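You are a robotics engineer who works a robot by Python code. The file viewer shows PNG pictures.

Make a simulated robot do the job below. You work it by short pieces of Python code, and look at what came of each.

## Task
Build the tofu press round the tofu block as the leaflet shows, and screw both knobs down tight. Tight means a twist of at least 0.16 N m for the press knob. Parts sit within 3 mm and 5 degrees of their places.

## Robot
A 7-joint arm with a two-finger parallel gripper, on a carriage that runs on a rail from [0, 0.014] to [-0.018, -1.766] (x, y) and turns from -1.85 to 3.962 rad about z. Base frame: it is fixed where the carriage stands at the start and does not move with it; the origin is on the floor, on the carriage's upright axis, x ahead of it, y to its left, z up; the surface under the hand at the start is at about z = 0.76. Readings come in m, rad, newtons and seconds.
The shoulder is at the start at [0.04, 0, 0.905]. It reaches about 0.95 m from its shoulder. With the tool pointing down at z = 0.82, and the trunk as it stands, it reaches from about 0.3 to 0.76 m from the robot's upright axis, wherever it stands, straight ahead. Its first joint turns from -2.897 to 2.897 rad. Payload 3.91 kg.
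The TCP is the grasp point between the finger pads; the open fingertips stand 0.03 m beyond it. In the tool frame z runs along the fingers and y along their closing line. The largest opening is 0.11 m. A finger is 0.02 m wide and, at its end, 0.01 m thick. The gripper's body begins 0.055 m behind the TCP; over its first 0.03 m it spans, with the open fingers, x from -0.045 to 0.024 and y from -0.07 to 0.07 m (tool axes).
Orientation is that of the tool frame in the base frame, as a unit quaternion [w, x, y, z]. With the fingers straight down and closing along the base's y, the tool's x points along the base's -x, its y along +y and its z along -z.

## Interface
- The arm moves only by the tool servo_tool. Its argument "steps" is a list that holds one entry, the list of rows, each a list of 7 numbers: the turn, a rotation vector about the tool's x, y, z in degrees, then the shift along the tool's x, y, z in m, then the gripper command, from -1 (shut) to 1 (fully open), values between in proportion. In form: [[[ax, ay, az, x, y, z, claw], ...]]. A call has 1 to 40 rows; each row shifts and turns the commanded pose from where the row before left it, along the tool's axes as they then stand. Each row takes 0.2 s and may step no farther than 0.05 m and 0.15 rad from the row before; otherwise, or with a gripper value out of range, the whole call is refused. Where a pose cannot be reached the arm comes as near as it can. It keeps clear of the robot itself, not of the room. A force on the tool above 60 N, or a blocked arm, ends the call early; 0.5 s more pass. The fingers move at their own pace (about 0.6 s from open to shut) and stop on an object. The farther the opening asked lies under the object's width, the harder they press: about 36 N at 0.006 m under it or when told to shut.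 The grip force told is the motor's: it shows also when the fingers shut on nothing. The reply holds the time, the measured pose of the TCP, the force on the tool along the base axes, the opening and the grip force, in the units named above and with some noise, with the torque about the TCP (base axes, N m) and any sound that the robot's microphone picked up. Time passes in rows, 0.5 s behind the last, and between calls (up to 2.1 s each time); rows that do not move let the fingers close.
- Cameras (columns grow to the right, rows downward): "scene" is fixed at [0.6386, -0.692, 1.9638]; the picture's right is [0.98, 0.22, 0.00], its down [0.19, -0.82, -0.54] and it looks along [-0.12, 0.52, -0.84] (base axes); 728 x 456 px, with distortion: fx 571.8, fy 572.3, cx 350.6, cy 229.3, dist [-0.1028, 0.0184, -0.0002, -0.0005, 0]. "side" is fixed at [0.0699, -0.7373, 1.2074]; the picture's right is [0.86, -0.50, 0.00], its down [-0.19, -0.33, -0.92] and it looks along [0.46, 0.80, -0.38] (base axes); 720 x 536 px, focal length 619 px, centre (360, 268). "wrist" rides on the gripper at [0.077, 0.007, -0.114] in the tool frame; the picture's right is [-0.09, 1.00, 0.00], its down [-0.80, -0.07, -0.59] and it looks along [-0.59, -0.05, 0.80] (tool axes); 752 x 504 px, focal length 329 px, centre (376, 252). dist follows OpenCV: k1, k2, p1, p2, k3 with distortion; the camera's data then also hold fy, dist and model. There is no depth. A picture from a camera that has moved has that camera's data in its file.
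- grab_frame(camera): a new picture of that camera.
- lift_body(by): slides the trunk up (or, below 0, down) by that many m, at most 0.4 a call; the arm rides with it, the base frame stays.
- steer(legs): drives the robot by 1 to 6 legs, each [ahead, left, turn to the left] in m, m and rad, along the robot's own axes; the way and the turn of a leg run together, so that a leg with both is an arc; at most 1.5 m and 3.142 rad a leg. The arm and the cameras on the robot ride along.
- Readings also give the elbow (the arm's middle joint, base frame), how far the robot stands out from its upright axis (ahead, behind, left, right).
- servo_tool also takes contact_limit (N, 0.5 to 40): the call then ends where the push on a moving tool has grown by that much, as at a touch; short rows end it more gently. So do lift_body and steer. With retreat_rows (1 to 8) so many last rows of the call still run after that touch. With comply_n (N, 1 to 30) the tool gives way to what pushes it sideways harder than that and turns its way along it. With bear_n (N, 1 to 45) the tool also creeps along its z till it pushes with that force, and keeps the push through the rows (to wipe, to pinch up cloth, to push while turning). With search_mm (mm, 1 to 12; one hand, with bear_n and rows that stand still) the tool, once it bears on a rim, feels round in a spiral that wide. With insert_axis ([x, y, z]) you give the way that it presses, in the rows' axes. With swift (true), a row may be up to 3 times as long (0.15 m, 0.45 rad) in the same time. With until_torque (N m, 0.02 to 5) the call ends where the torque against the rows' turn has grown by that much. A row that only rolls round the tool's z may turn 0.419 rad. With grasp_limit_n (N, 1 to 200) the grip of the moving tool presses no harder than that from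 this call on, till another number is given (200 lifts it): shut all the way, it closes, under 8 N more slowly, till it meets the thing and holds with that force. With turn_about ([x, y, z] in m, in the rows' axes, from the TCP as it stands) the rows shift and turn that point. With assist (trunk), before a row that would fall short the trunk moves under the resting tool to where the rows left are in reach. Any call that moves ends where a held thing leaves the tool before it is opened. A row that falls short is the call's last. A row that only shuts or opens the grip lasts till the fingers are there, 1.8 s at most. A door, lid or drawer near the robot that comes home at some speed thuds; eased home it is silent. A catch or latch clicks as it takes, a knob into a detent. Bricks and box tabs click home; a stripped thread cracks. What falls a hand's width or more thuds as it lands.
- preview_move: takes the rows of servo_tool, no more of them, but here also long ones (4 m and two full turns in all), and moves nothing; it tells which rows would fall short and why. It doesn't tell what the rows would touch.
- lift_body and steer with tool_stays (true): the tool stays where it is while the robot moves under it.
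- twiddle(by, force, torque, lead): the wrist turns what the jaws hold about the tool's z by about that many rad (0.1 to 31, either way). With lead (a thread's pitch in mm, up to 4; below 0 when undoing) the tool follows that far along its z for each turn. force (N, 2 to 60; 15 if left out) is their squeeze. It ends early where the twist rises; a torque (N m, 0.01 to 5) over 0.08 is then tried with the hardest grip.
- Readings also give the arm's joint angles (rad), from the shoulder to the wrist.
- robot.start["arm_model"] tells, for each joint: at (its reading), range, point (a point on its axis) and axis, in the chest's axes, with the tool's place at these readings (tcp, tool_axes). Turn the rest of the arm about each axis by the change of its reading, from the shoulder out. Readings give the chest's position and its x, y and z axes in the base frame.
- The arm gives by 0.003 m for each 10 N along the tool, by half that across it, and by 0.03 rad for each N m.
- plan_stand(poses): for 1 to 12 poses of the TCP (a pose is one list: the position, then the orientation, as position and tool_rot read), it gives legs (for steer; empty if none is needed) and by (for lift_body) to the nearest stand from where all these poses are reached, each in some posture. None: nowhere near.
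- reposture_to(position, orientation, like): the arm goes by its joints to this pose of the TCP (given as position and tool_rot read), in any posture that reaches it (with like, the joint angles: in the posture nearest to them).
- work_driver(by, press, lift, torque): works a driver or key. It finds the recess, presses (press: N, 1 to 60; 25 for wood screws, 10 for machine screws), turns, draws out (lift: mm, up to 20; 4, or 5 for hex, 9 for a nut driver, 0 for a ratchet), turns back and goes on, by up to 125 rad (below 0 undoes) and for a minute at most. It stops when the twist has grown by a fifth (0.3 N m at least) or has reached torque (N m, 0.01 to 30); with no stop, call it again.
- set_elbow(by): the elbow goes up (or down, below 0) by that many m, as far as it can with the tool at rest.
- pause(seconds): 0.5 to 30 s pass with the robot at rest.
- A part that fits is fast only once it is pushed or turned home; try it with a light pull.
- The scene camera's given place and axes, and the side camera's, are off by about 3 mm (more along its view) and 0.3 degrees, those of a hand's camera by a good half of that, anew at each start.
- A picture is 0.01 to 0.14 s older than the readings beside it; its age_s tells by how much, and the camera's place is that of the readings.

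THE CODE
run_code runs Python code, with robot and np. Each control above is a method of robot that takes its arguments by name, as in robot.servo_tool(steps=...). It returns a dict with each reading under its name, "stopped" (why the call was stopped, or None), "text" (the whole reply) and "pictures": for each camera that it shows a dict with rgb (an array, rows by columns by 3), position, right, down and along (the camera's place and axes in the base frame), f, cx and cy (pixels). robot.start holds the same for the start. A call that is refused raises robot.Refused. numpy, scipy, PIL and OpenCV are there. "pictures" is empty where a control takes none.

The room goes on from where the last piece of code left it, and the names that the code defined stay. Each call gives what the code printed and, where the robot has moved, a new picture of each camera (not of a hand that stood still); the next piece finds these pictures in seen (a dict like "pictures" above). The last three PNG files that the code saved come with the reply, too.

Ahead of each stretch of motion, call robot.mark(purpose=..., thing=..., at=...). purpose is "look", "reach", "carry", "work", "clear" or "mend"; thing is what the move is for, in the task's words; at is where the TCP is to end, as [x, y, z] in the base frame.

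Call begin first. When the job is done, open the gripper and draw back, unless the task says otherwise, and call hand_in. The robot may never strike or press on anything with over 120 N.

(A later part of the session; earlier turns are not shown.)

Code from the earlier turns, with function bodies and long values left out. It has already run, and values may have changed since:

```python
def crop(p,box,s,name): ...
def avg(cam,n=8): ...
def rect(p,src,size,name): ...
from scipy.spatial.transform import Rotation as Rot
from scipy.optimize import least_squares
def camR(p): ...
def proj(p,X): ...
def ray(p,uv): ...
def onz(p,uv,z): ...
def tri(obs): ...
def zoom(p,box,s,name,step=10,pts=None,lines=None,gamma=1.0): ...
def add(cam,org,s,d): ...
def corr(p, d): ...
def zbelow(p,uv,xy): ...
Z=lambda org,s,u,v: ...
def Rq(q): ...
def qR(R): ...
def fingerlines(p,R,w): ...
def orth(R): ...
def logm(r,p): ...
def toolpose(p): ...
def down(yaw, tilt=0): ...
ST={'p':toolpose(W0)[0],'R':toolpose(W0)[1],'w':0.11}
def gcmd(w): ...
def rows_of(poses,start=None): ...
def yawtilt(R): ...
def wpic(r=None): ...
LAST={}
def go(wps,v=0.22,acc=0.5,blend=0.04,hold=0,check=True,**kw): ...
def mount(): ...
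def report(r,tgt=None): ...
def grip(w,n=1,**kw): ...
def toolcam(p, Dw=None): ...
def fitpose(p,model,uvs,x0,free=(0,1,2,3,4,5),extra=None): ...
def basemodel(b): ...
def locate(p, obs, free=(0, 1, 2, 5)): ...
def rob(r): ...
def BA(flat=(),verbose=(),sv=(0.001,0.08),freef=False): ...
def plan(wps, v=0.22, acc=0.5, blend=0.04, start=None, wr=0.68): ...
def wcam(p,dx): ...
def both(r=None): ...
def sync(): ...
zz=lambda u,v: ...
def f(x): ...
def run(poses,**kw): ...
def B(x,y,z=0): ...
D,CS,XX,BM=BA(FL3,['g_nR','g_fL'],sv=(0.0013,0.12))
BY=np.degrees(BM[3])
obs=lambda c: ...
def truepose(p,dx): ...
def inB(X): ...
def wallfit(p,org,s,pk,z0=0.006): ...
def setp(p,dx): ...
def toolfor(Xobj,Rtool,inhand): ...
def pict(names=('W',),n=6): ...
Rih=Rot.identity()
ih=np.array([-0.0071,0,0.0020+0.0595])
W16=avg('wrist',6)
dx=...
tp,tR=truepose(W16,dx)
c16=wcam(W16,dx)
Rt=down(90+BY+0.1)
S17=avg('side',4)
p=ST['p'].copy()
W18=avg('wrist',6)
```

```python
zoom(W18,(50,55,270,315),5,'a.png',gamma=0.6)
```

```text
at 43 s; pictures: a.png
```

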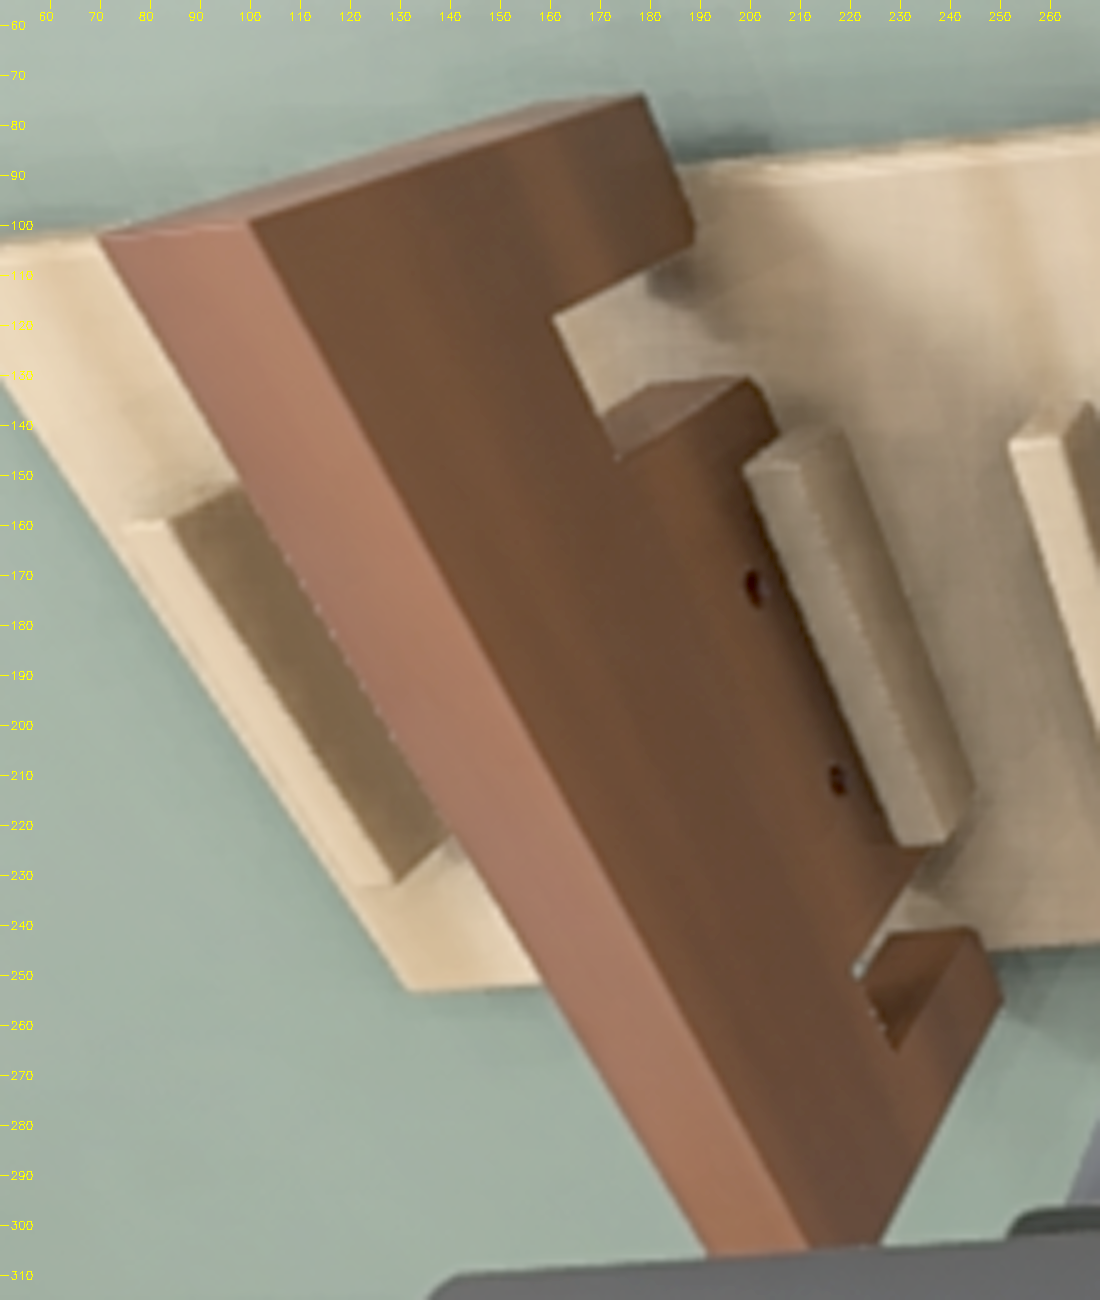

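```python
Tc=toolcam(W18)
def f(x):
    cx,cy,z,yw,L,nw,nz,h,cx1,cy1=x;R=Rot.from_euler('z',yw);r=[];n=0.0368
    P=lambda l,s,dz,c=(cx,cy):np.array([c[0],c[1],z])+R.apply([l,s*.006,dz])
    for (l,s,dz),uv in(((L,-1,0),(95,237)),((L,1,0),(250,221)),((L,1,h),(644,93)),((n+nw,1,nz),(552,317)),((n-nw,1,nz),(618,460)),((-n+nw,1,nz),(854,970)),((-n-nw,1,nz),(895,1050)),((-L,1,h),(1005,997))):
        r+=list(proj(Tc,P(l,s,dz))[0]-Z((50,55),5,*uv))
    for (l,s,dz),uv in(((L,-1,0),(289,295)),((L,1,0),(424,283)),((L,-1,h),(330,218)),((L,1,h),(422,209))):
        r+=list(proj(Tc,P(l,s,dz,(cx1,cy1)))[0]-Z((270,0),4,*uv))
    return r+[(cy1-cy-0.100)/0.0007]
q=least_squares(f,[0,-0.1,0.018,0,0.0575,0.0068,0.03,0.0595,0,0],x_scale=0.001);print((q.x*1000).round(1),np.degrees(q.x[3]),q.fun.round(1))
```

```text
[  0.4 -99.6  18.2  -4.7  57.4   6.5  28.5  58.8   0.7   0.5] -0.27134351026408665 [-0.1  0.1  0.2  0.  -0.1 -0.3  0.2  0.2  0.  -0.3  0.  -0.4 -0.3  0.6
  0.1 -0.1 -0.4  0.3  0.3 -0.4 -0.7  0.3  0.7 -0.1  0.2]
at 43 s; pictures: none, as the robot has not moved
```

```python
r=grip(0.0)
W19=avg('wrist',4)
robot.mark(purpose='carry',thing='first dark end wall',at=[float(v) for v in B(0,0.0535,0.077)])
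p=ST['p'].copy();t=B(0,0.0535)
r=go([([p[0],p[1],0.93],None,None),([0.385,0.25,1.015],down(65),None),([t[0],t[1]+0.01,1.02],down(BY),None),([t[0],t[1],0.97],None,None),([t[0],t[1],0.935],None,None)],v=0.17,acc=0.25,blend=0.025,hold=2)
W20=avg('wrist',6);S20=avg('side',4)
zoom(corr(W20,D['W']),(60,0,520,310),3.3,'a.png',gamma=0.7,pts=[XX[k] for k in XX if k[:2] in('g_','r_')])
print(np.abs(W19['rgb'][40:100,335:385].astype(float)-W20['rgb'][40:100,335:385]).mean())
```

```text
t=43.7 stop=None p=[0.366  0.2985 0.8472] rd=[-0.3  0.4 -1.8] ypr=[ 9.248e+01 -1.000e-02 -1.000e-02] F=[-0.3, -0.2, -0.7] T=[-0.03, -0.01, 0.02] w=0.0109 g=35.8 err=[1.4 0.1 0.7] rerr=[-0.01 -0.01 -0.12]
    mean force: [0.32, -0.29, -0.17] | joint angles: [-0.087, 0.389, 0.787, 1.995, -0.354, 0.897, -0.553] | joints allow a turn about the tool's z of: [3.84, -3.142]
t=48.4 stop=None p=[0.4211 0.0866 0.9341] rd=[ 1.4  1.5 -0.7] ypr=[-0.68 -0.1   0.07] F=[-0.3, 0.1, 0.2] T=[-0.01, -0.01, -0.02] w=0.0109 g=35.9 err=[-1.6 -0.7 -0.9] rerr=[ 0.07 -0.1   0.02]
    mean force: [-0.2, 0.1, 0.19] | joint angles: [0.255, 0.063, 0.499, 2.03, -0.033, 1.052, 0.272] | joints allow a turn about the tool's z of: [2.618, -3.316]
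29.502111111111113
at 48 s; pictures: scene, wrist, side, a.png
```

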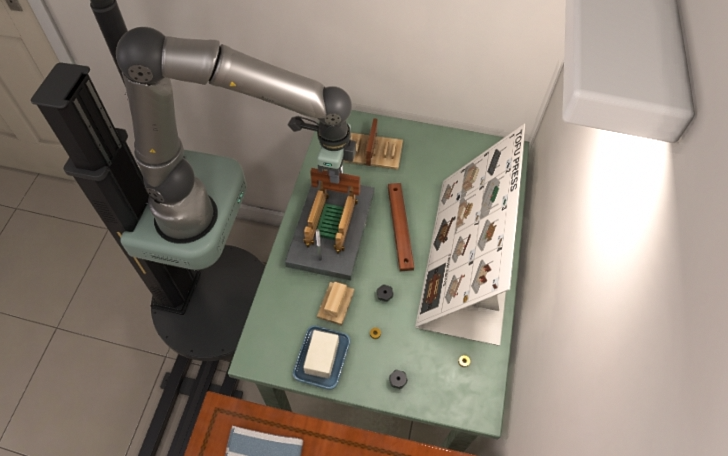

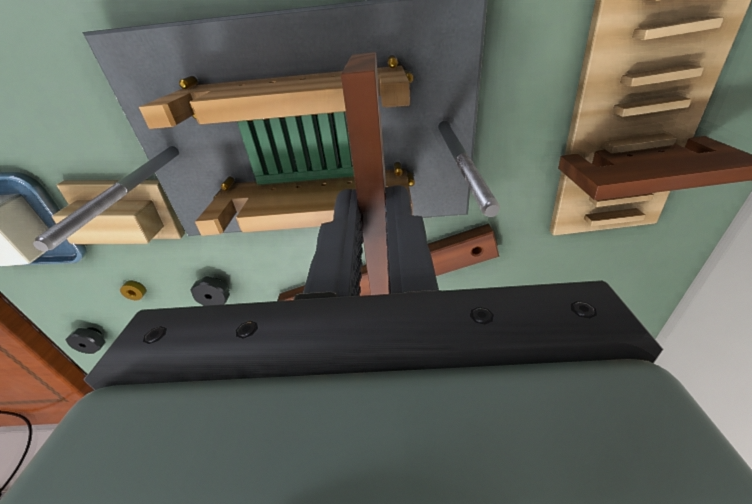

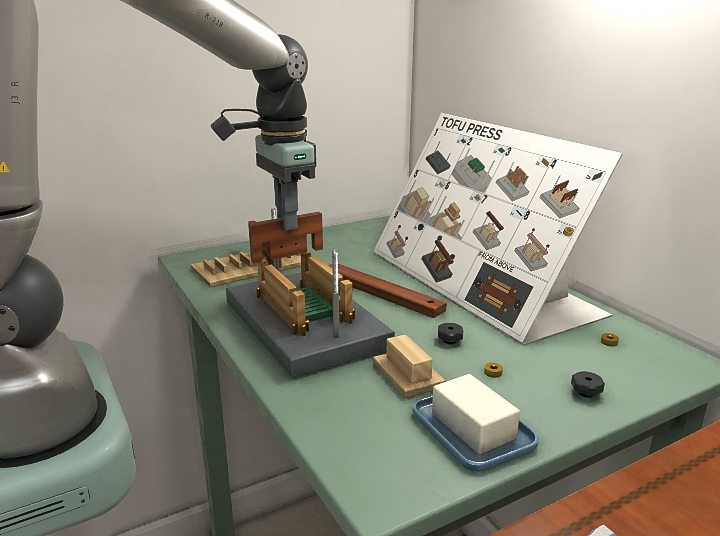

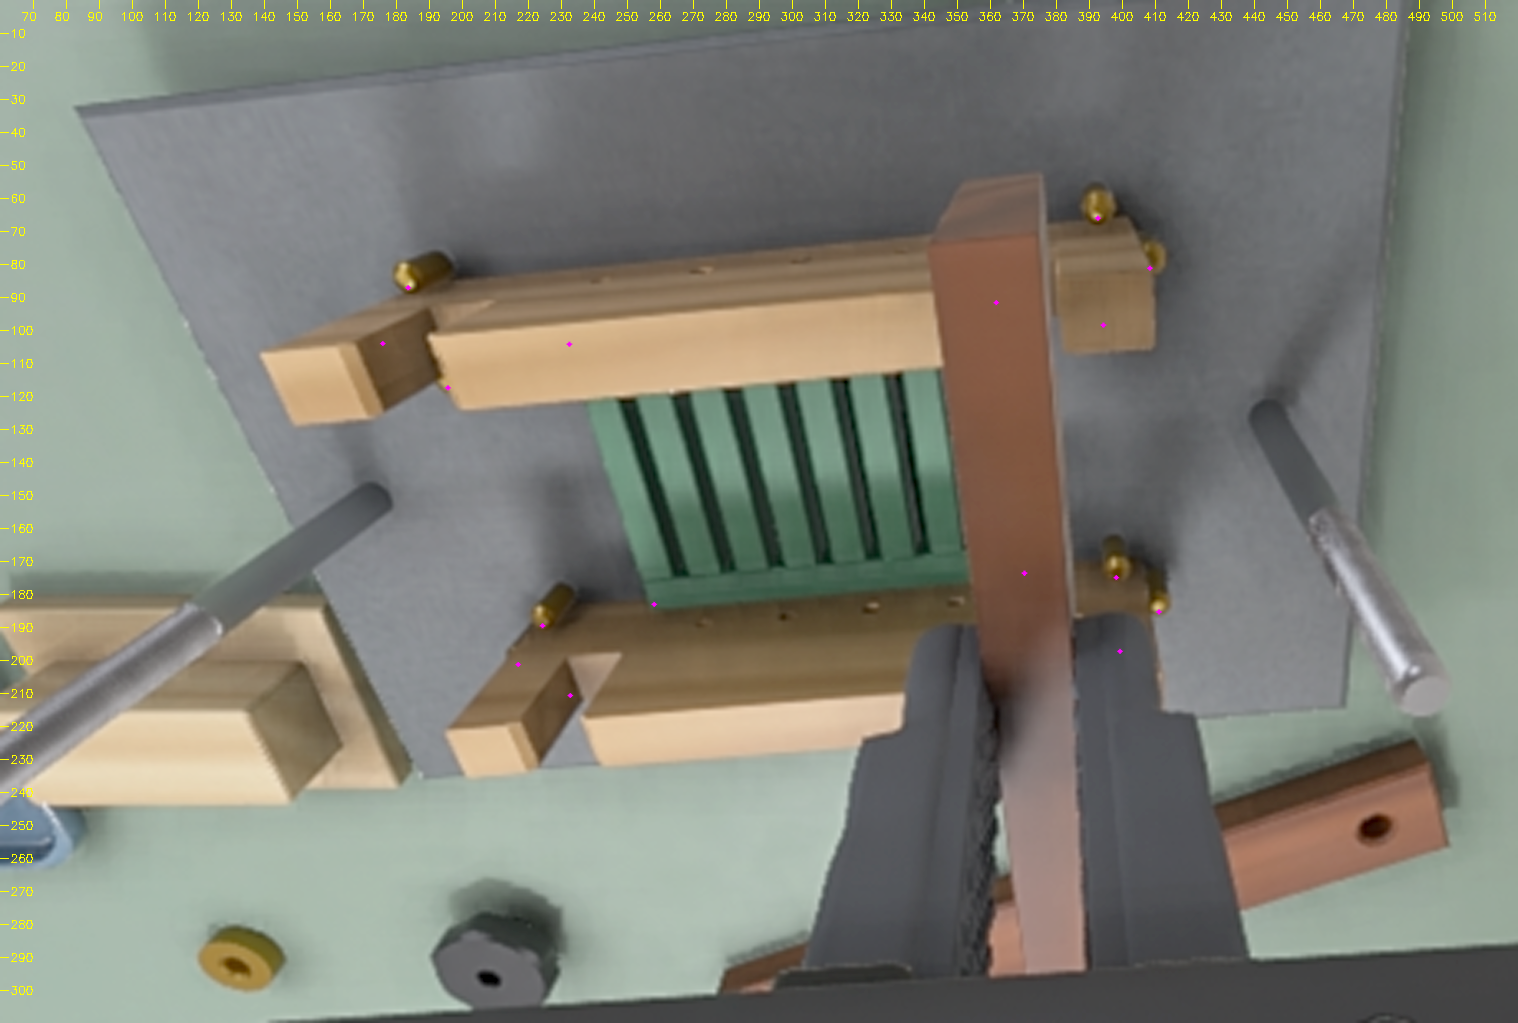

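```python
zz=lambda u,v:Z((60,0),3.3,u,v)
dx=locate(W20,[(k,zz(*uv)) for k,uv in dict(g_nLo=(407,278),g_fLo=(1098,209),g_fLe=(1153,260),g_nRi=(542,616),g_fRi=(1117,568),g_fRe=(1159,603),pf_t=(1424,694),pn_b=(371,498),pf_b=(1268,416)).items()])
c20=wcam(W20,dx);tp,tR=truepose(W20,dx)
for n,pts in dict(left=[(261,354),(294,426),(340,346),(370,417),(433,334),(463,409),(1059,262),(1066,353),(1155,258),(1154,349)],right=[(446,732),(466,777),(507,725),(526,770),(586,716),(602,766),(903,693)]).items():
    print(n,[(inB(onz(c20,zz(*a),BM[2]+0.059))[:2]*1000).round(1).tolist() for a in pts])
md=np.array([[.0574,-.006,0],[.0574,.006,0],[.0574,-.006,.0588],[.0574,.006,.0588]])
h=fitpose(toolcam(W20),md,[zz(*a) for a in((928,243),(1041,232),(963,183),(1043,173))],[0,0,0.0182,0,0,0],free=(0,1,4))
Rih=Rot.from_rotvec(h[3:]);ih=Rih.apply([0,0,.0588])+[h[0],0,h[2]]
for l in(.0368,-.0368): print('notch mouth',(inB(tp+tR.apply(Rih.apply([l,0,0])+ih))*1000).round(1))
L=[[tp+tR.apply(Rih.apply([l,-.006,z])+ih) for z in(-0.0588,0)] for l in(.0574,-.0574)]+[[tp+tR.apply(Rih.apply([l,-.006,z])+ih) for z in(-0.0303,0)] for l in(.0433,.0303,-.0303,-.0433)]
L+=[(L[0][1],L[1][1]),(L[0][0],L[1][0])]
zoom(corr(S20,D['S']),(240,200,340,290),9,'c.png',gamma=0.7,lines=L)
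```

```text
locate d= [ 1.6 -0.1  1.1] [-0.01  0.01  0.01] rms 0.52 -> [0.4227 0.0866 0.9352] [-0.66 -0.09  0.06]
left [[-42.7, -74.5], [-30.9, -74.8], [-42.8, -60.6], [-31.2, -60.9], [-43.2, -44.3], [-31.1, -44.3], [-44.7, 60.4], [-30.9, 60.5], [-43.9, 75.8], [-30.2, 75.3]]
right [[31.8, -74.3], [43.1, -74.7], [31.3, -60.9], [42.5, -61.1], [30.7, -43.8], [43.0, -44.6], [31.1, 22.5]]
fit [ 0.8  0.  18.2] [ 0.   -0.29  0.  ] res [ 0.1  0.   0.3 -0.1 -0.3 -0.2 -0.3  0.3]
notch mouth [-37.2  52.8  66.4]
notch mouth [36.4 52.9 66.9]
at 48 s; pictures: c.png
```

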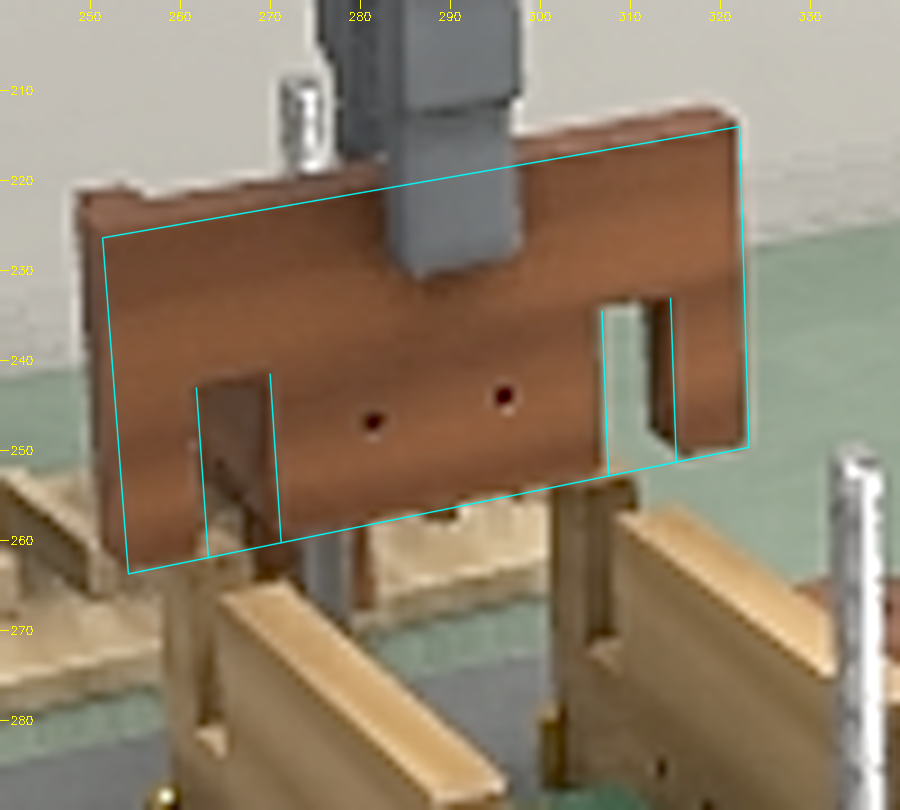

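```python
setp(W20,dx)
Rt=down(BY)*Rih.inv()
r=go([(toolfor(B(-0.0001,0.0533,0.060),Rt,ih),Rt,None),(toolfor(B(-0.0001,0.0533,-0.003),Rt,ih),None,None)],v=0.024,acc=0.1,blend=0.001,contact_limit=6)
W21=avg('wrist',6);S21=avg('side',4)
zoom(S21,(235,180,380,345),6,'b.png',gamma=0.7)
```

```text
t=52.2 stop=stopped in row 16: the force on the tool changed by as much as was asked; the commanded pose now lies on the row's line, as far along as the tool got p=[0.4229 0.0864 0.8685] rd=[-0.2  0.6 -0.4] ypr=[-0.67  0.08  0.02] F=[0.4, 0.3, 0.1] T=[-0.05, -0.02, 0.02] w=0.0108 g=36.0 err=[-0.6 -0.6  2.9] rerr=[ 0.02 -0.21  0.02]
    joint angles: [0.284, 0.171, 0.553, 2.122, -0.117, 0.878, 0.351] | joints allow a turn about the tool's z of: [2.793, -4.363] | stopped in row 16: the force on the tool changed by as much as was asked; the commanded pose now lies on the row's line, as far along as the tool got
at 52 s; pictures: scene, wrist, side, b.png
```

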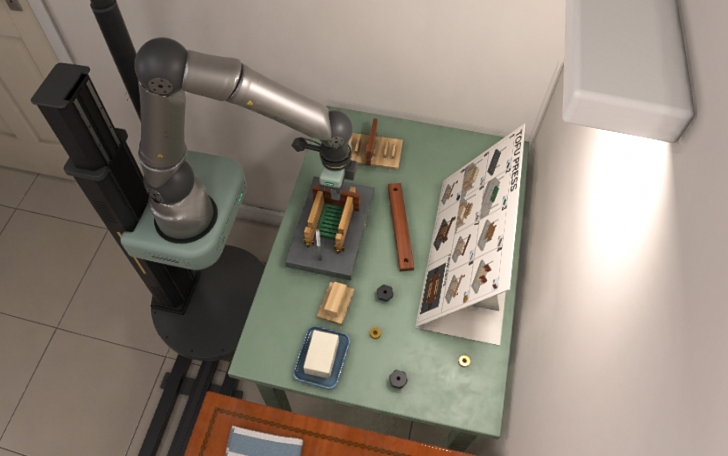

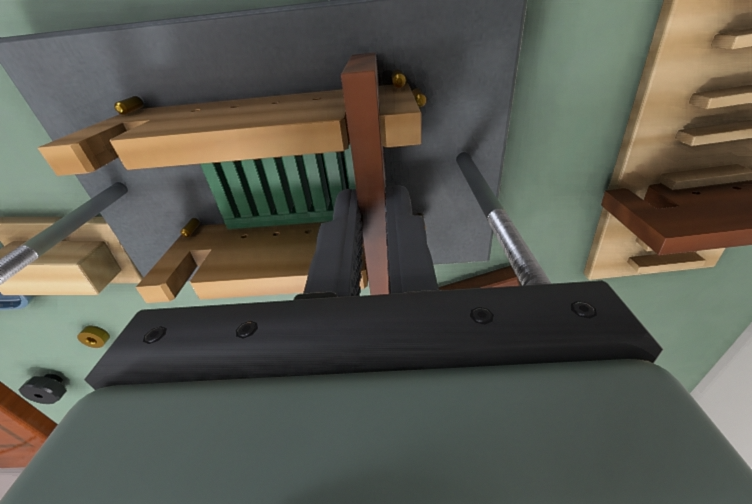

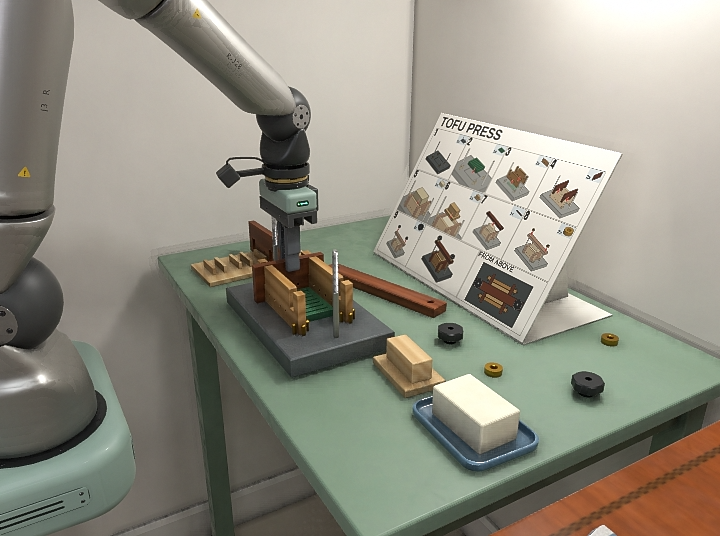

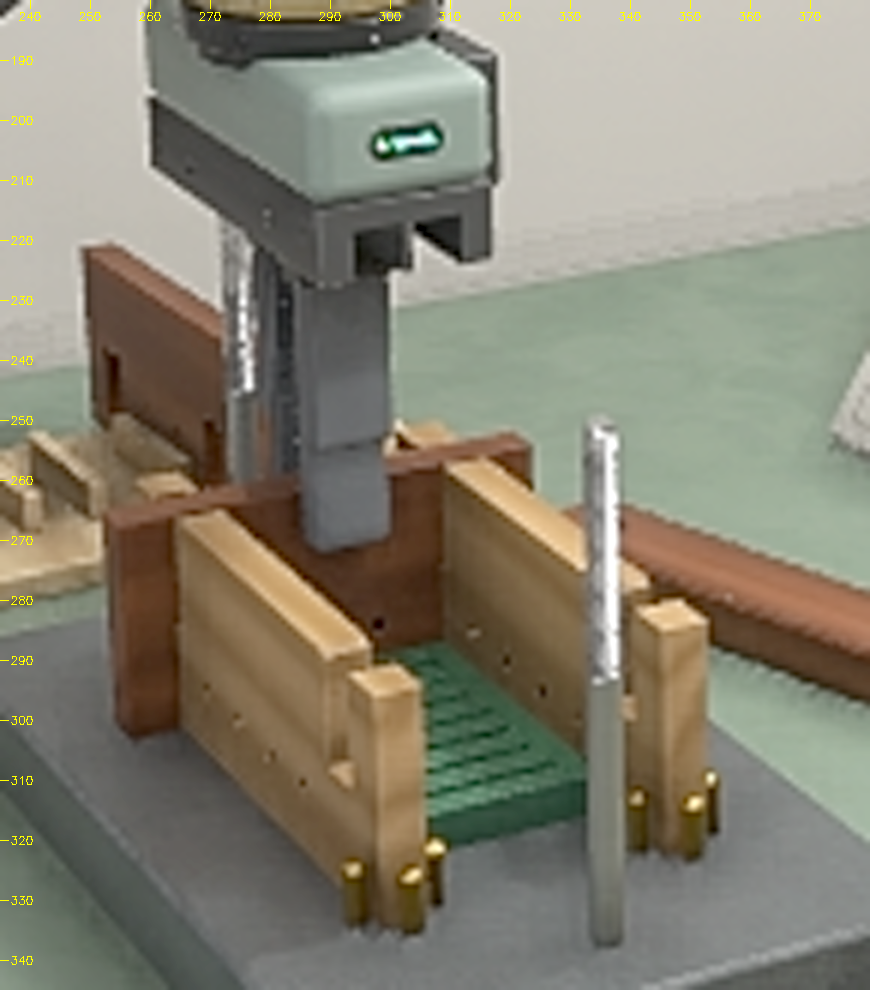

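```python
robot.mark(purpose='clear',thing='first dark end wall',at=[0.423,0.086,0.96])
p=ST['p'].copy()
r=grip(0.036)
robot.mark(purpose='reach',thing='second dark end wall',at=[0.465,0.3025,0.846])
r=go([([p[0],p[1],0.98],None,None),([0.455,0.23,0.975],down(75),None),([0.465,0.3025,0.90],down(92.4),None),([0.465,0.3025,0.8462],None,None)],v=0.2,acc=0.25,blend=0.025,hold=1)
W22=avg('wrist',6)
zoom(W22,(270,0,470,300),3,'a.png',gamma=0.8)
```

```text
t=52.8 stop=None p=[0.4224 0.0875 0.8693] rd=[ 0.3  0.9 -1.6] ypr=[-0.63  0.13  0.02] F=[0.1, 0.1, 0.1] T=[0.02, 0.01, -0.02] w=0.0357 g=0.1 err=[-0.4  0.8  1. ] rerr=[-0.    0.06  0.04]
    mean force: [-0.13, 0.26, 0.32] | joint angles: [0.283, 0.171, 0.555, 2.124, -0.117, 0.878, 0.353] | joints allow a turn about the tool's z of: [2.793, -4.363]
t=57.3 stop=None p=[0.4653 0.3025 0.8482] rd=[ 1.6  0.7 -1.3] ypr=[9.22e+01 3.80e-01 9.00e-02] F=[-0.1, 0.3, 0.0] T=[-0.02, 0.03, 0.01] w=0.0357 g=0.2 err=[ 0.3 -0.   2. ] rerr=[ 0.09  0.38 -0.2 ]
    joint angles: [-0.068, 0.583, 0.75, 1.709, -0.447, 1.033, -0.637] | joints allow a turn about the tool's z of: [4.887, -2.793]
at 57 s; pictures: scene, wrist, side, a.png
```

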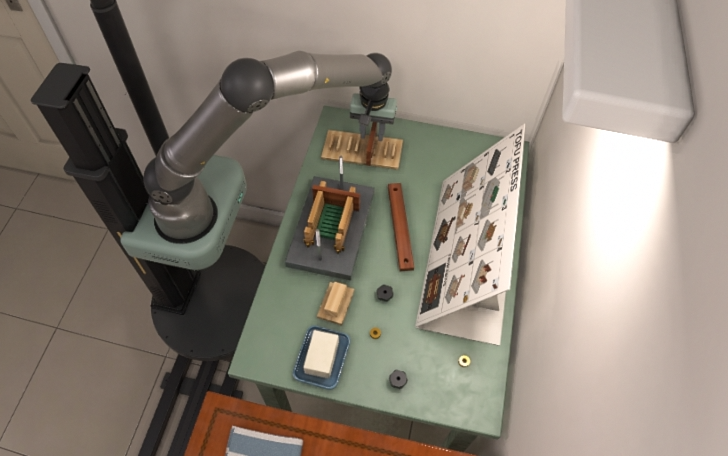

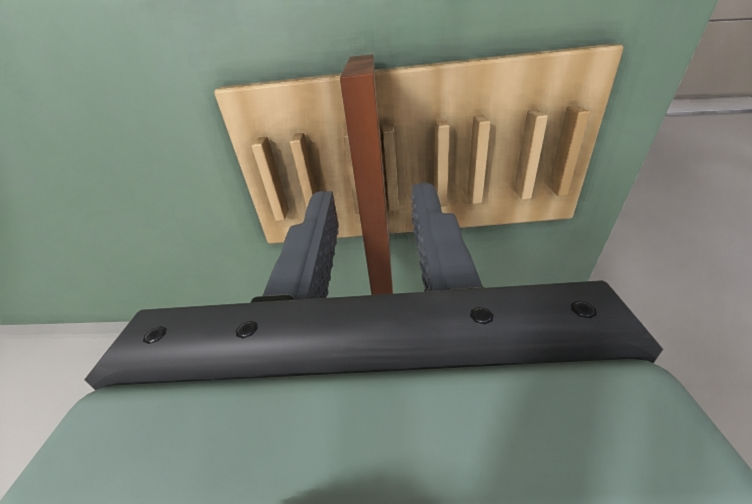

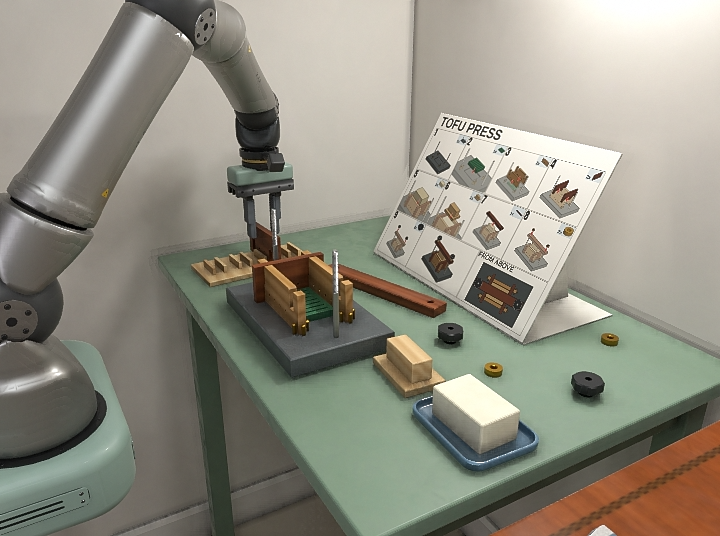

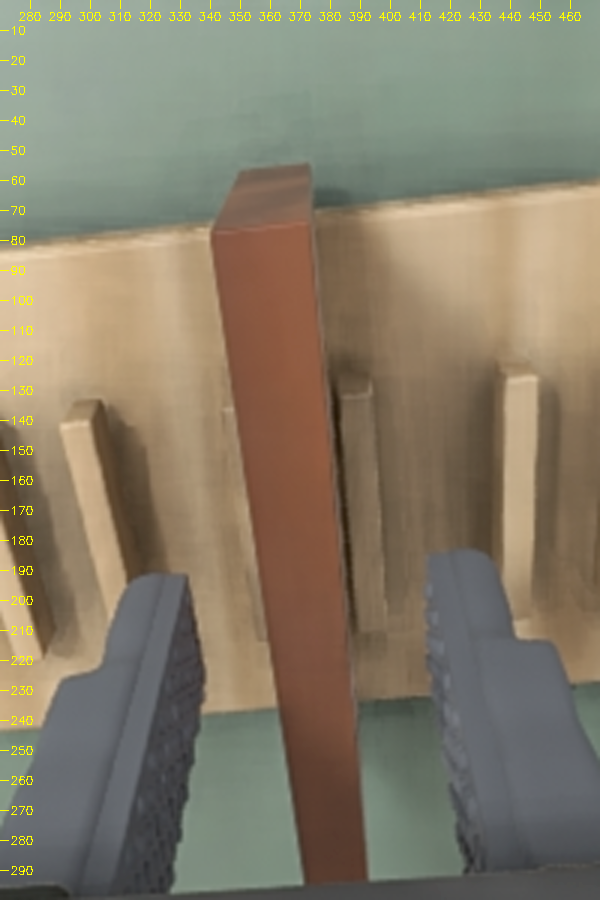

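```python
p=ST['p']-[0,0,0.0013]
r=run([(p,ST['R'],0.036),(p,ST['R'],0.0)])
robot.mark(purpose='carry',thing='second dark end wall',at=[float(v) for v in B(0,-0.0526,0.077)])
t=B(0,-0.0526)
r=go([([p[0],p[1],0.93],None,None),([0.455,0.25,1.018],down(65),None),([t[0],0.06,1.02],down(BY),None),([t[0],t[1],0.98],None,None),([t[0],t[1],0.935],None,None)],v=0.17,acc=0.25,blend=0.025,hold=2)
W23=avg('wrist',6);S23=avg('side',4)
zoom(corr(W23,D['W']),(240,0,700,310),3.3,'a.png',gamma=0.7,pts=[XX[k] for k in XX if k[:2] in('g_','r_')])
```

```text
t=58.0 stop=None p=[0.466  0.3013 0.8471] rd=[ 0.1  0.6 -0.8] ypr=[92.28  0.26  0.12] F=[0.9, -0.5, 2.9] T=[-0.05, -0.02, 0.03] w=0.0106 g=36.7 err=[ 1.  -1.2  2.2] rerr=[ 0.12  0.26 -0.12]
    joint angles: [-0.066, 0.583, 0.75, 1.71, -0.449, 1.03, -0.637] | joints allow a turn about the tool's z of: [4.887, -2.793]
t=62.9 stop=None p=[ 0.4232 -0.0191  0.9349] rd=[-0.2  0.8 -0.7] ypr=[-0.58  0.34  0.1 ] F=[0.2, -0.5, -0.7] T=[0.03, 0.02, 0.0] w=0.0105 g=35.8 err=[ 1.7 -0.3 -0.1] rerr=[0.1  0.34 0.11]
    mean force: [-0.24, -0.34, -0.79] | joint angles: [0.38, 0.042, 0.344, 2.046, -0.016, 1.061, -0.019] | joints allow a turn about the tool's z of: [2.967, -2.967]
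at 63 s; pictures: scene, wrist, side, a.png
```

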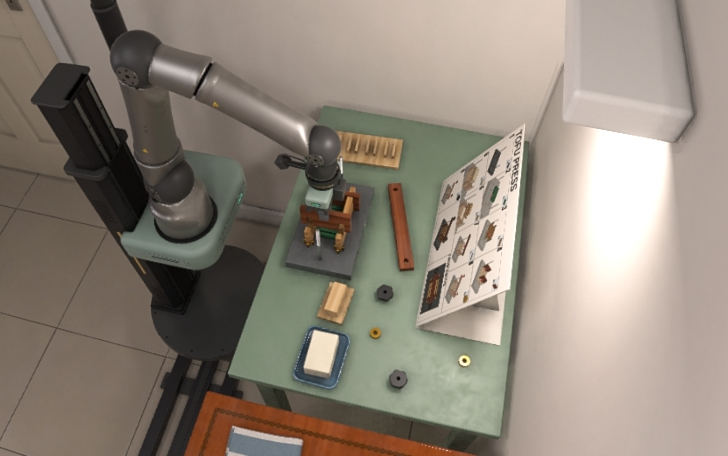

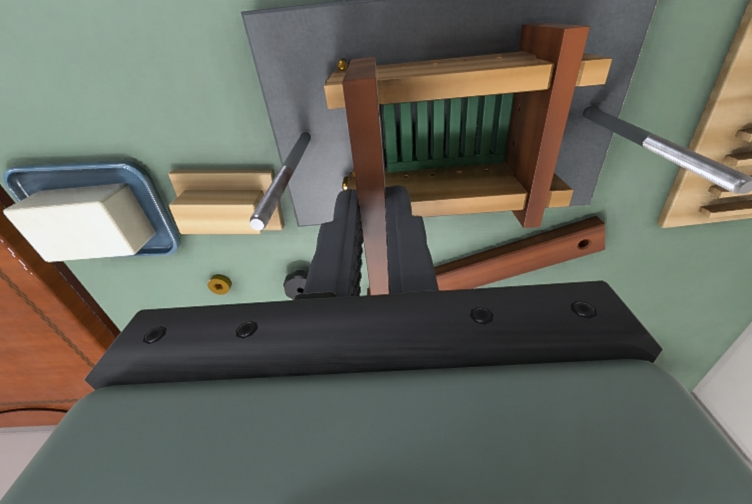

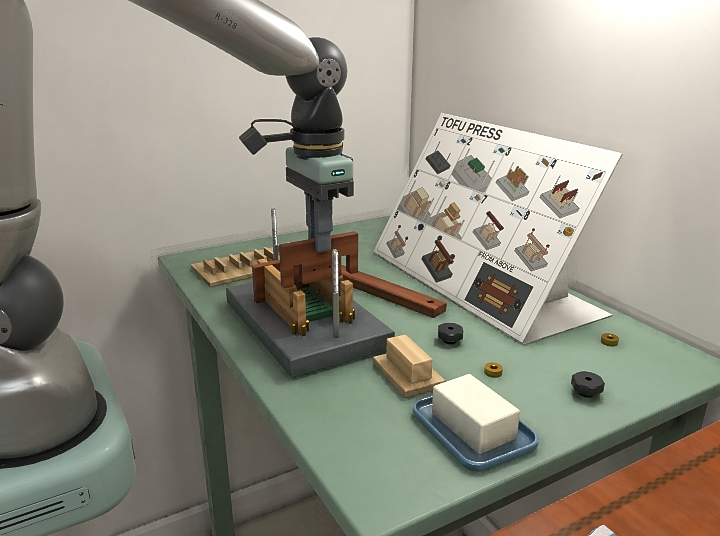

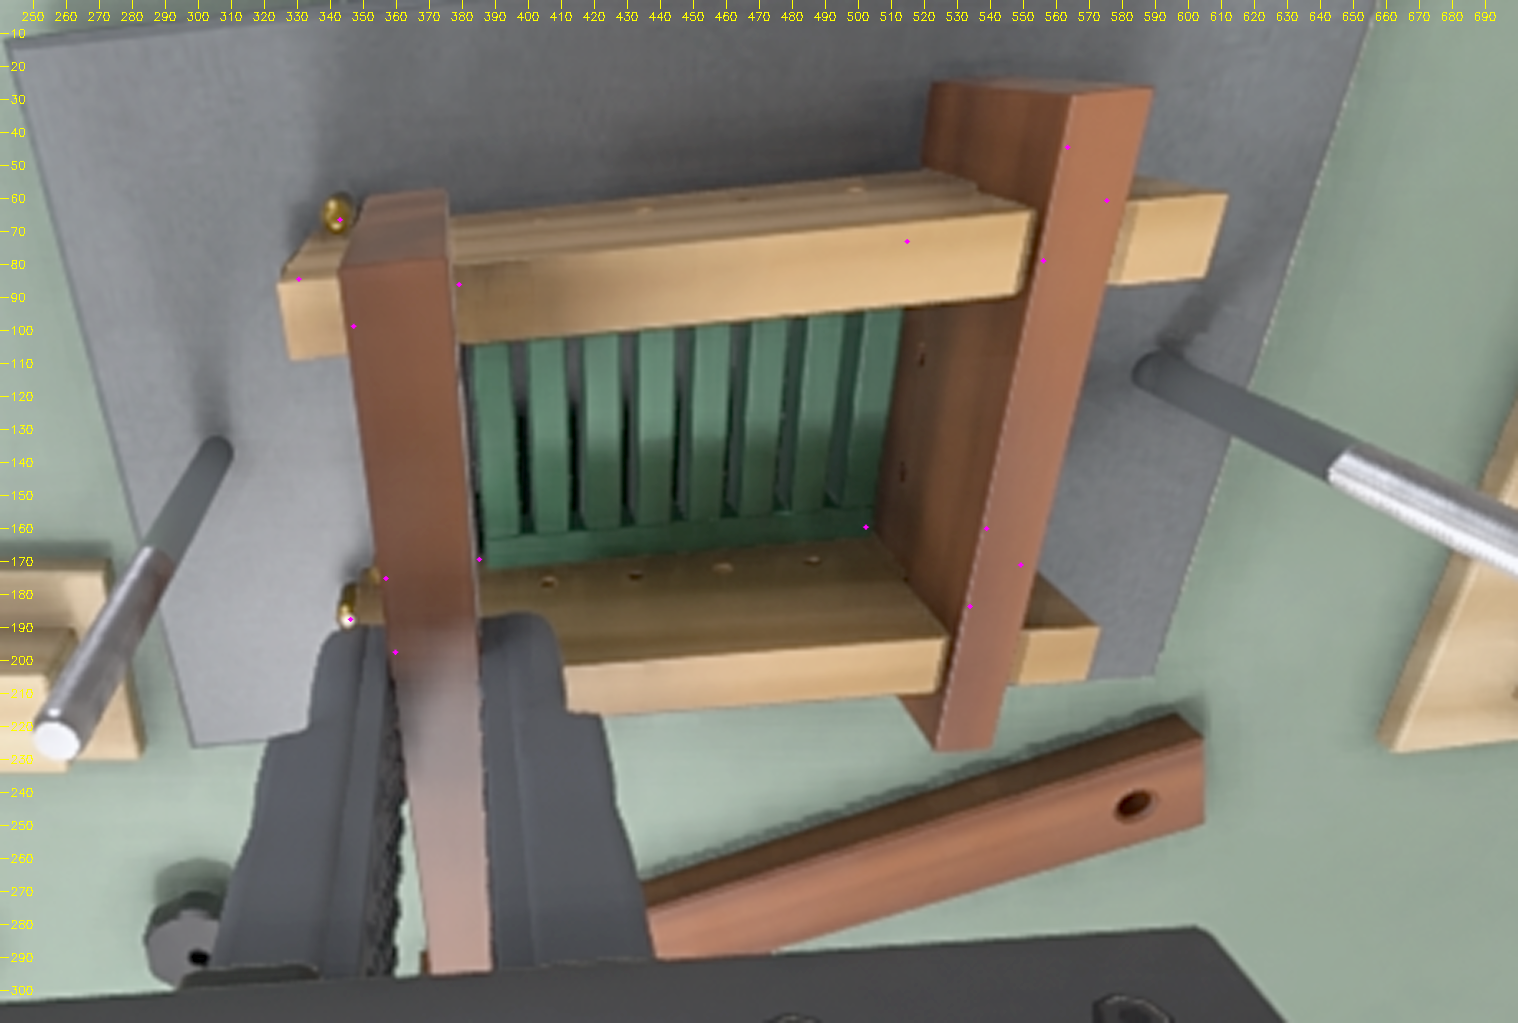

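```python
zz=lambda u,v:Z((240,0),3.3,u,v)
dx=locate(W23,[(k,zz(*uv)) for k,uv in dict(g_nLo=(337,217),g_nRe=(348,620),pn_t=(56,740),pn_b=(217,451),pf_b=(1155,370)).items()]+[(B(x,y,0.059),zz(*uv)) for (x,y),uv in(((-.0428,-.0746),(277,286)),((-.0309,-.0747),(289,360)))])
c23=wcam(W23,dx);tp,tR=truepose(W23,dx)
for n,pts in dict(left=[(277,286),(289,360),(1229,194),(1205,277)],right=[(1099,626),(1087,680),(567,667),(570,713)],dark=[(1071,95),(1154,87),(936,751),(993,747)]).items():
    print(n,[(inB(onz(c23,zz(*a),BM[2]+0.059))[:2]*1000).round(1).tolist() for a in pts])
h=fitpose(toolcam(W23),md,[zz(*a) for a in((339,267),(449,257),(368,198),(447,189))],[0,0,0.0182,0,0,0],free=(0,1,4))
Rih=Rot.from_rotvec(h[3:]);ih=Rih.apply([0,0,.0588])+[h[0],0,h[2]]
for l in(.0368,-.0368): print('notch mouth',(inB(tp+tR.apply(Rih.apply([l,0,0])+ih))*1000).round(1))
L=[[tp+tR.apply(Rih.apply([l,-.006,z])+ih) for z in(-0.0588,0)] for l in(.0574,-.0574)]+[[tp+tR.apply(Rih.apply([l,-.006,z])+ih) for z in(-0.0303,0)] for l in(.0433,.0303,-.0303,-.0433)]
L+=[(L[0][1],L[1][1]),(L[0][0],L[1][0])]
zoom(corr(S23,D['S']),(270,220,370,310),8,'c.png',gamma=0.7,lines=L)
```

```text
locate d= [ 0.6  0.9 -0.3] [-0.16  0.03 -0.02] rms 0.68 -> [ 0.4237 -0.0182  0.9347] [-0.61  0.37 -0.06]
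left [[-42.3, -75.3], [-31.0, -75.3], [-42.3, 74.5], [-30.6, 74.5]]
right [[31.0, 73.8], [43.0, 74.5], [31.0, -29.9], [41.6, -29.5]]
dark [[-57.5, 46.8], [-57.4, 58.8], [57.5, 47.2], [57.5, 58.9]]
fit [-1.5 -0.  18.2] [0.   0.03 0.  ] res [-0.7  0.2  0.1 -0.2  0.3 -0.1  0.6  0.1]
notch mouth [-33.5 -52.1  66.3]
notch mouth [ 40.  -52.   65.8]
at 63 s; pictures: c.png
```

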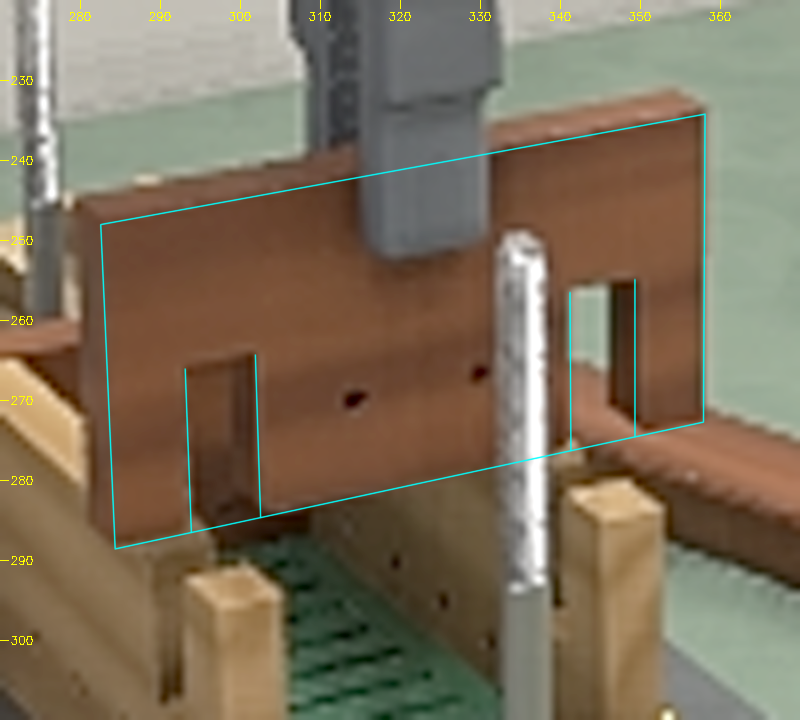

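```python
setp(W23,dx)
Rt=down(BY)*Rih.inv()
r=go([(toolfor(B(0.0003,-0.0530,0.062),Rt,ih),Rt,None),(toolfor(B(0.0003,-0.0530,-0.003),Rt,ih),None,None)],v=0.024,acc=0.08,blend=0.001,contact_limit=6)
W24=avg('wrist',6);S24=avg('side',4)
zoom(S24,(235,200,380,345),6,'b.png',gamma=0.7)
```

```text
t=67.1 stop=stopped in row 17: the force on the tool changed by as much as was asked; the commanded pose now lies on the row's line, as far along as the tool got p=[ 0.4187 -0.0189  0.8689] rd=[ 0.   0.7 -1.6] ypr=[-1.02 -0.11  0.28] F=[0.5, 0.9, 0.8] T=[0.02, 0.05, 0.02] w=0.0105 g=36.1 err=[-1.6  0.3  3.3] rerr=[ 0.28 -0.08 -0.32]
    joint angles: [0.365, 0.119, 0.335, 2.166, -0.049, 0.86, 0.017] | joints allow a turn about the tool's z of: [2.967, -3.142] | stopped in row 17: the force on the tool changed by as much as was asked; the commanded pose now lies on the row's line, as far along as the tool got
at 67 s; pictures: scene, wrist, side, b.png
```

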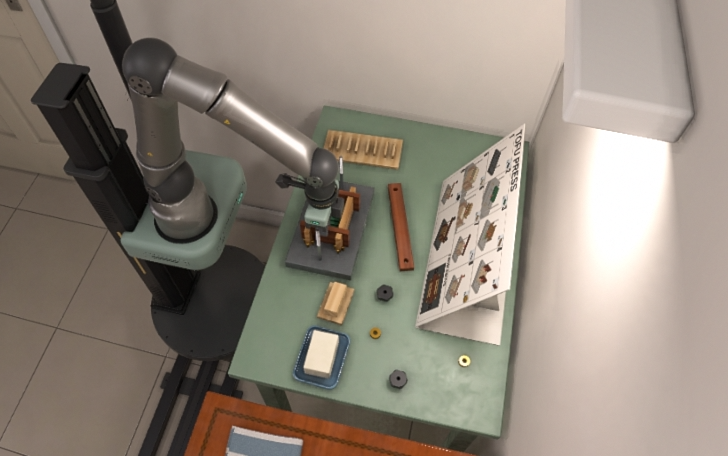

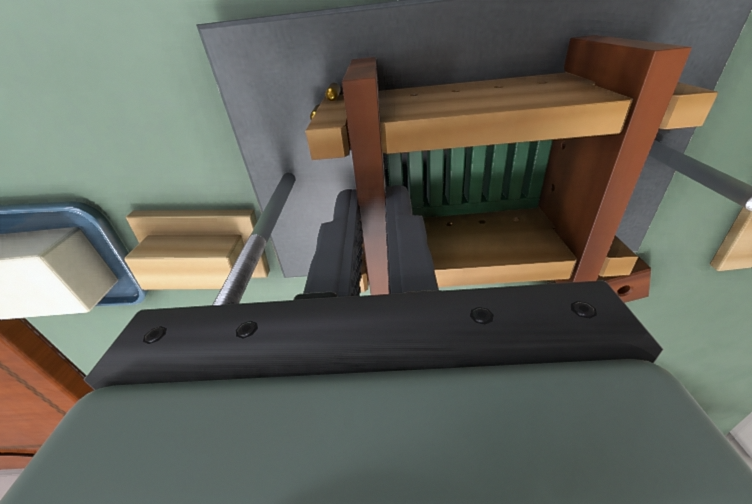

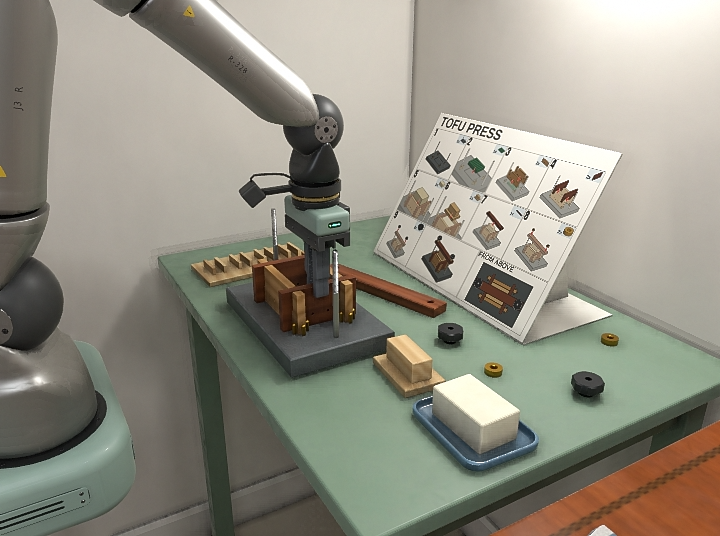

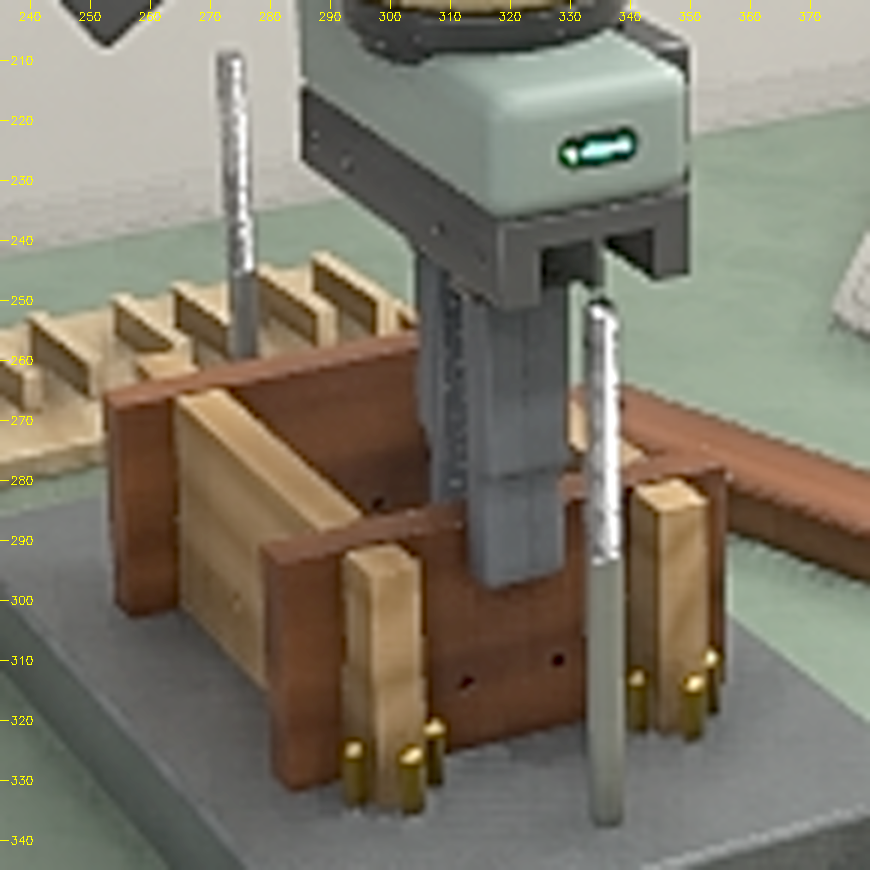

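```python
tc=np.mean([XX['T_'+k] for k in('fL','fR','nL','nR')],0);print(tc,[XX['T_'+k].round(4) for k in('fL','fR','nL','nR')])
robot.mark(purpose='clear',thing='second dark end wall',at=[0.419,-0.019,0.96])
p=ST['p'].copy()
r=grip(0.036)
robot.mark(purpose='reach',thing='tofu block',at=[float(tc[0]),float(tc[1]),float(tc[2]+0.016)])
r=go([([p[0],p[1],0.98],None,None),([0.455,-0.17,0.97],down(0),0.11),([tc[0],tc[1],0.89],None,None),([tc[0],tc[1],tc[2]+0.018],None,None)],v=0.2,acc=0.25,blend=0.025,hold=1)
W25=avg('wrist',6);S25=avg('side',4)
zoom(W25,(200,70,560,310),4,'a.png',gamma=1.3)
zoom(corr(S25,D['S']),(410,340,550,480),7,'b.png',lines=fingerlines(LAST['p'],LAST['R'],0.11))
```

```text
[ 0.48052169 -0.29210235  0.80161626] [array([ 0.4529, -0.2487,  0.8016]), array([ 0.5083, -0.249 ,  0.8017]), array([ 0.4527, -0.3352,  0.8016]), array([ 0.5081, -0.3355,  0.8016])]
t=67.7 stop=None p=[ 0.4186 -0.0189  0.8689] rd=[ 0.1  0.7 -1.6] ypr=[-1.01 -0.09  0.28] F=[-0.3, 0.1, 1.1] T=[0.03, 0.04, 0.0] w=0.036 g=0.1 err=[-0.  -0.3  0.8] rerr=[0.   0.02 0.  ]
    mean force: [-0.03, 0.16, -0.28] | joint angles: [0.365, 0.12, 0.335, 2.166, -0.049, 0.86, 0.017] | joints allow a turn about the tool's z of: [2.967, -3.142]
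t=71.4 stop=None p=[ 0.4798 -0.2941  0.8189] rd=[-0.9 -0.   0.3] ypr=[ 0.07 -0.4  -0.09] F=[0.1, 0.5, 0.2] T=[-0.02, 0.02, -0.01] w=0.1099 g=0.0 err=[-0.7 -2.  -0.8] rerr=[-0.09 -0.4   0.07]
    joint angles: [0.665, 0.518, 0.098, 1.723, -0.061, 0.894, -0.543] | joints allow a turn about the tool's z of: [4.363, -3.142]
at 71 s; pictures: scene, wrist, side, a.png, b.png
```

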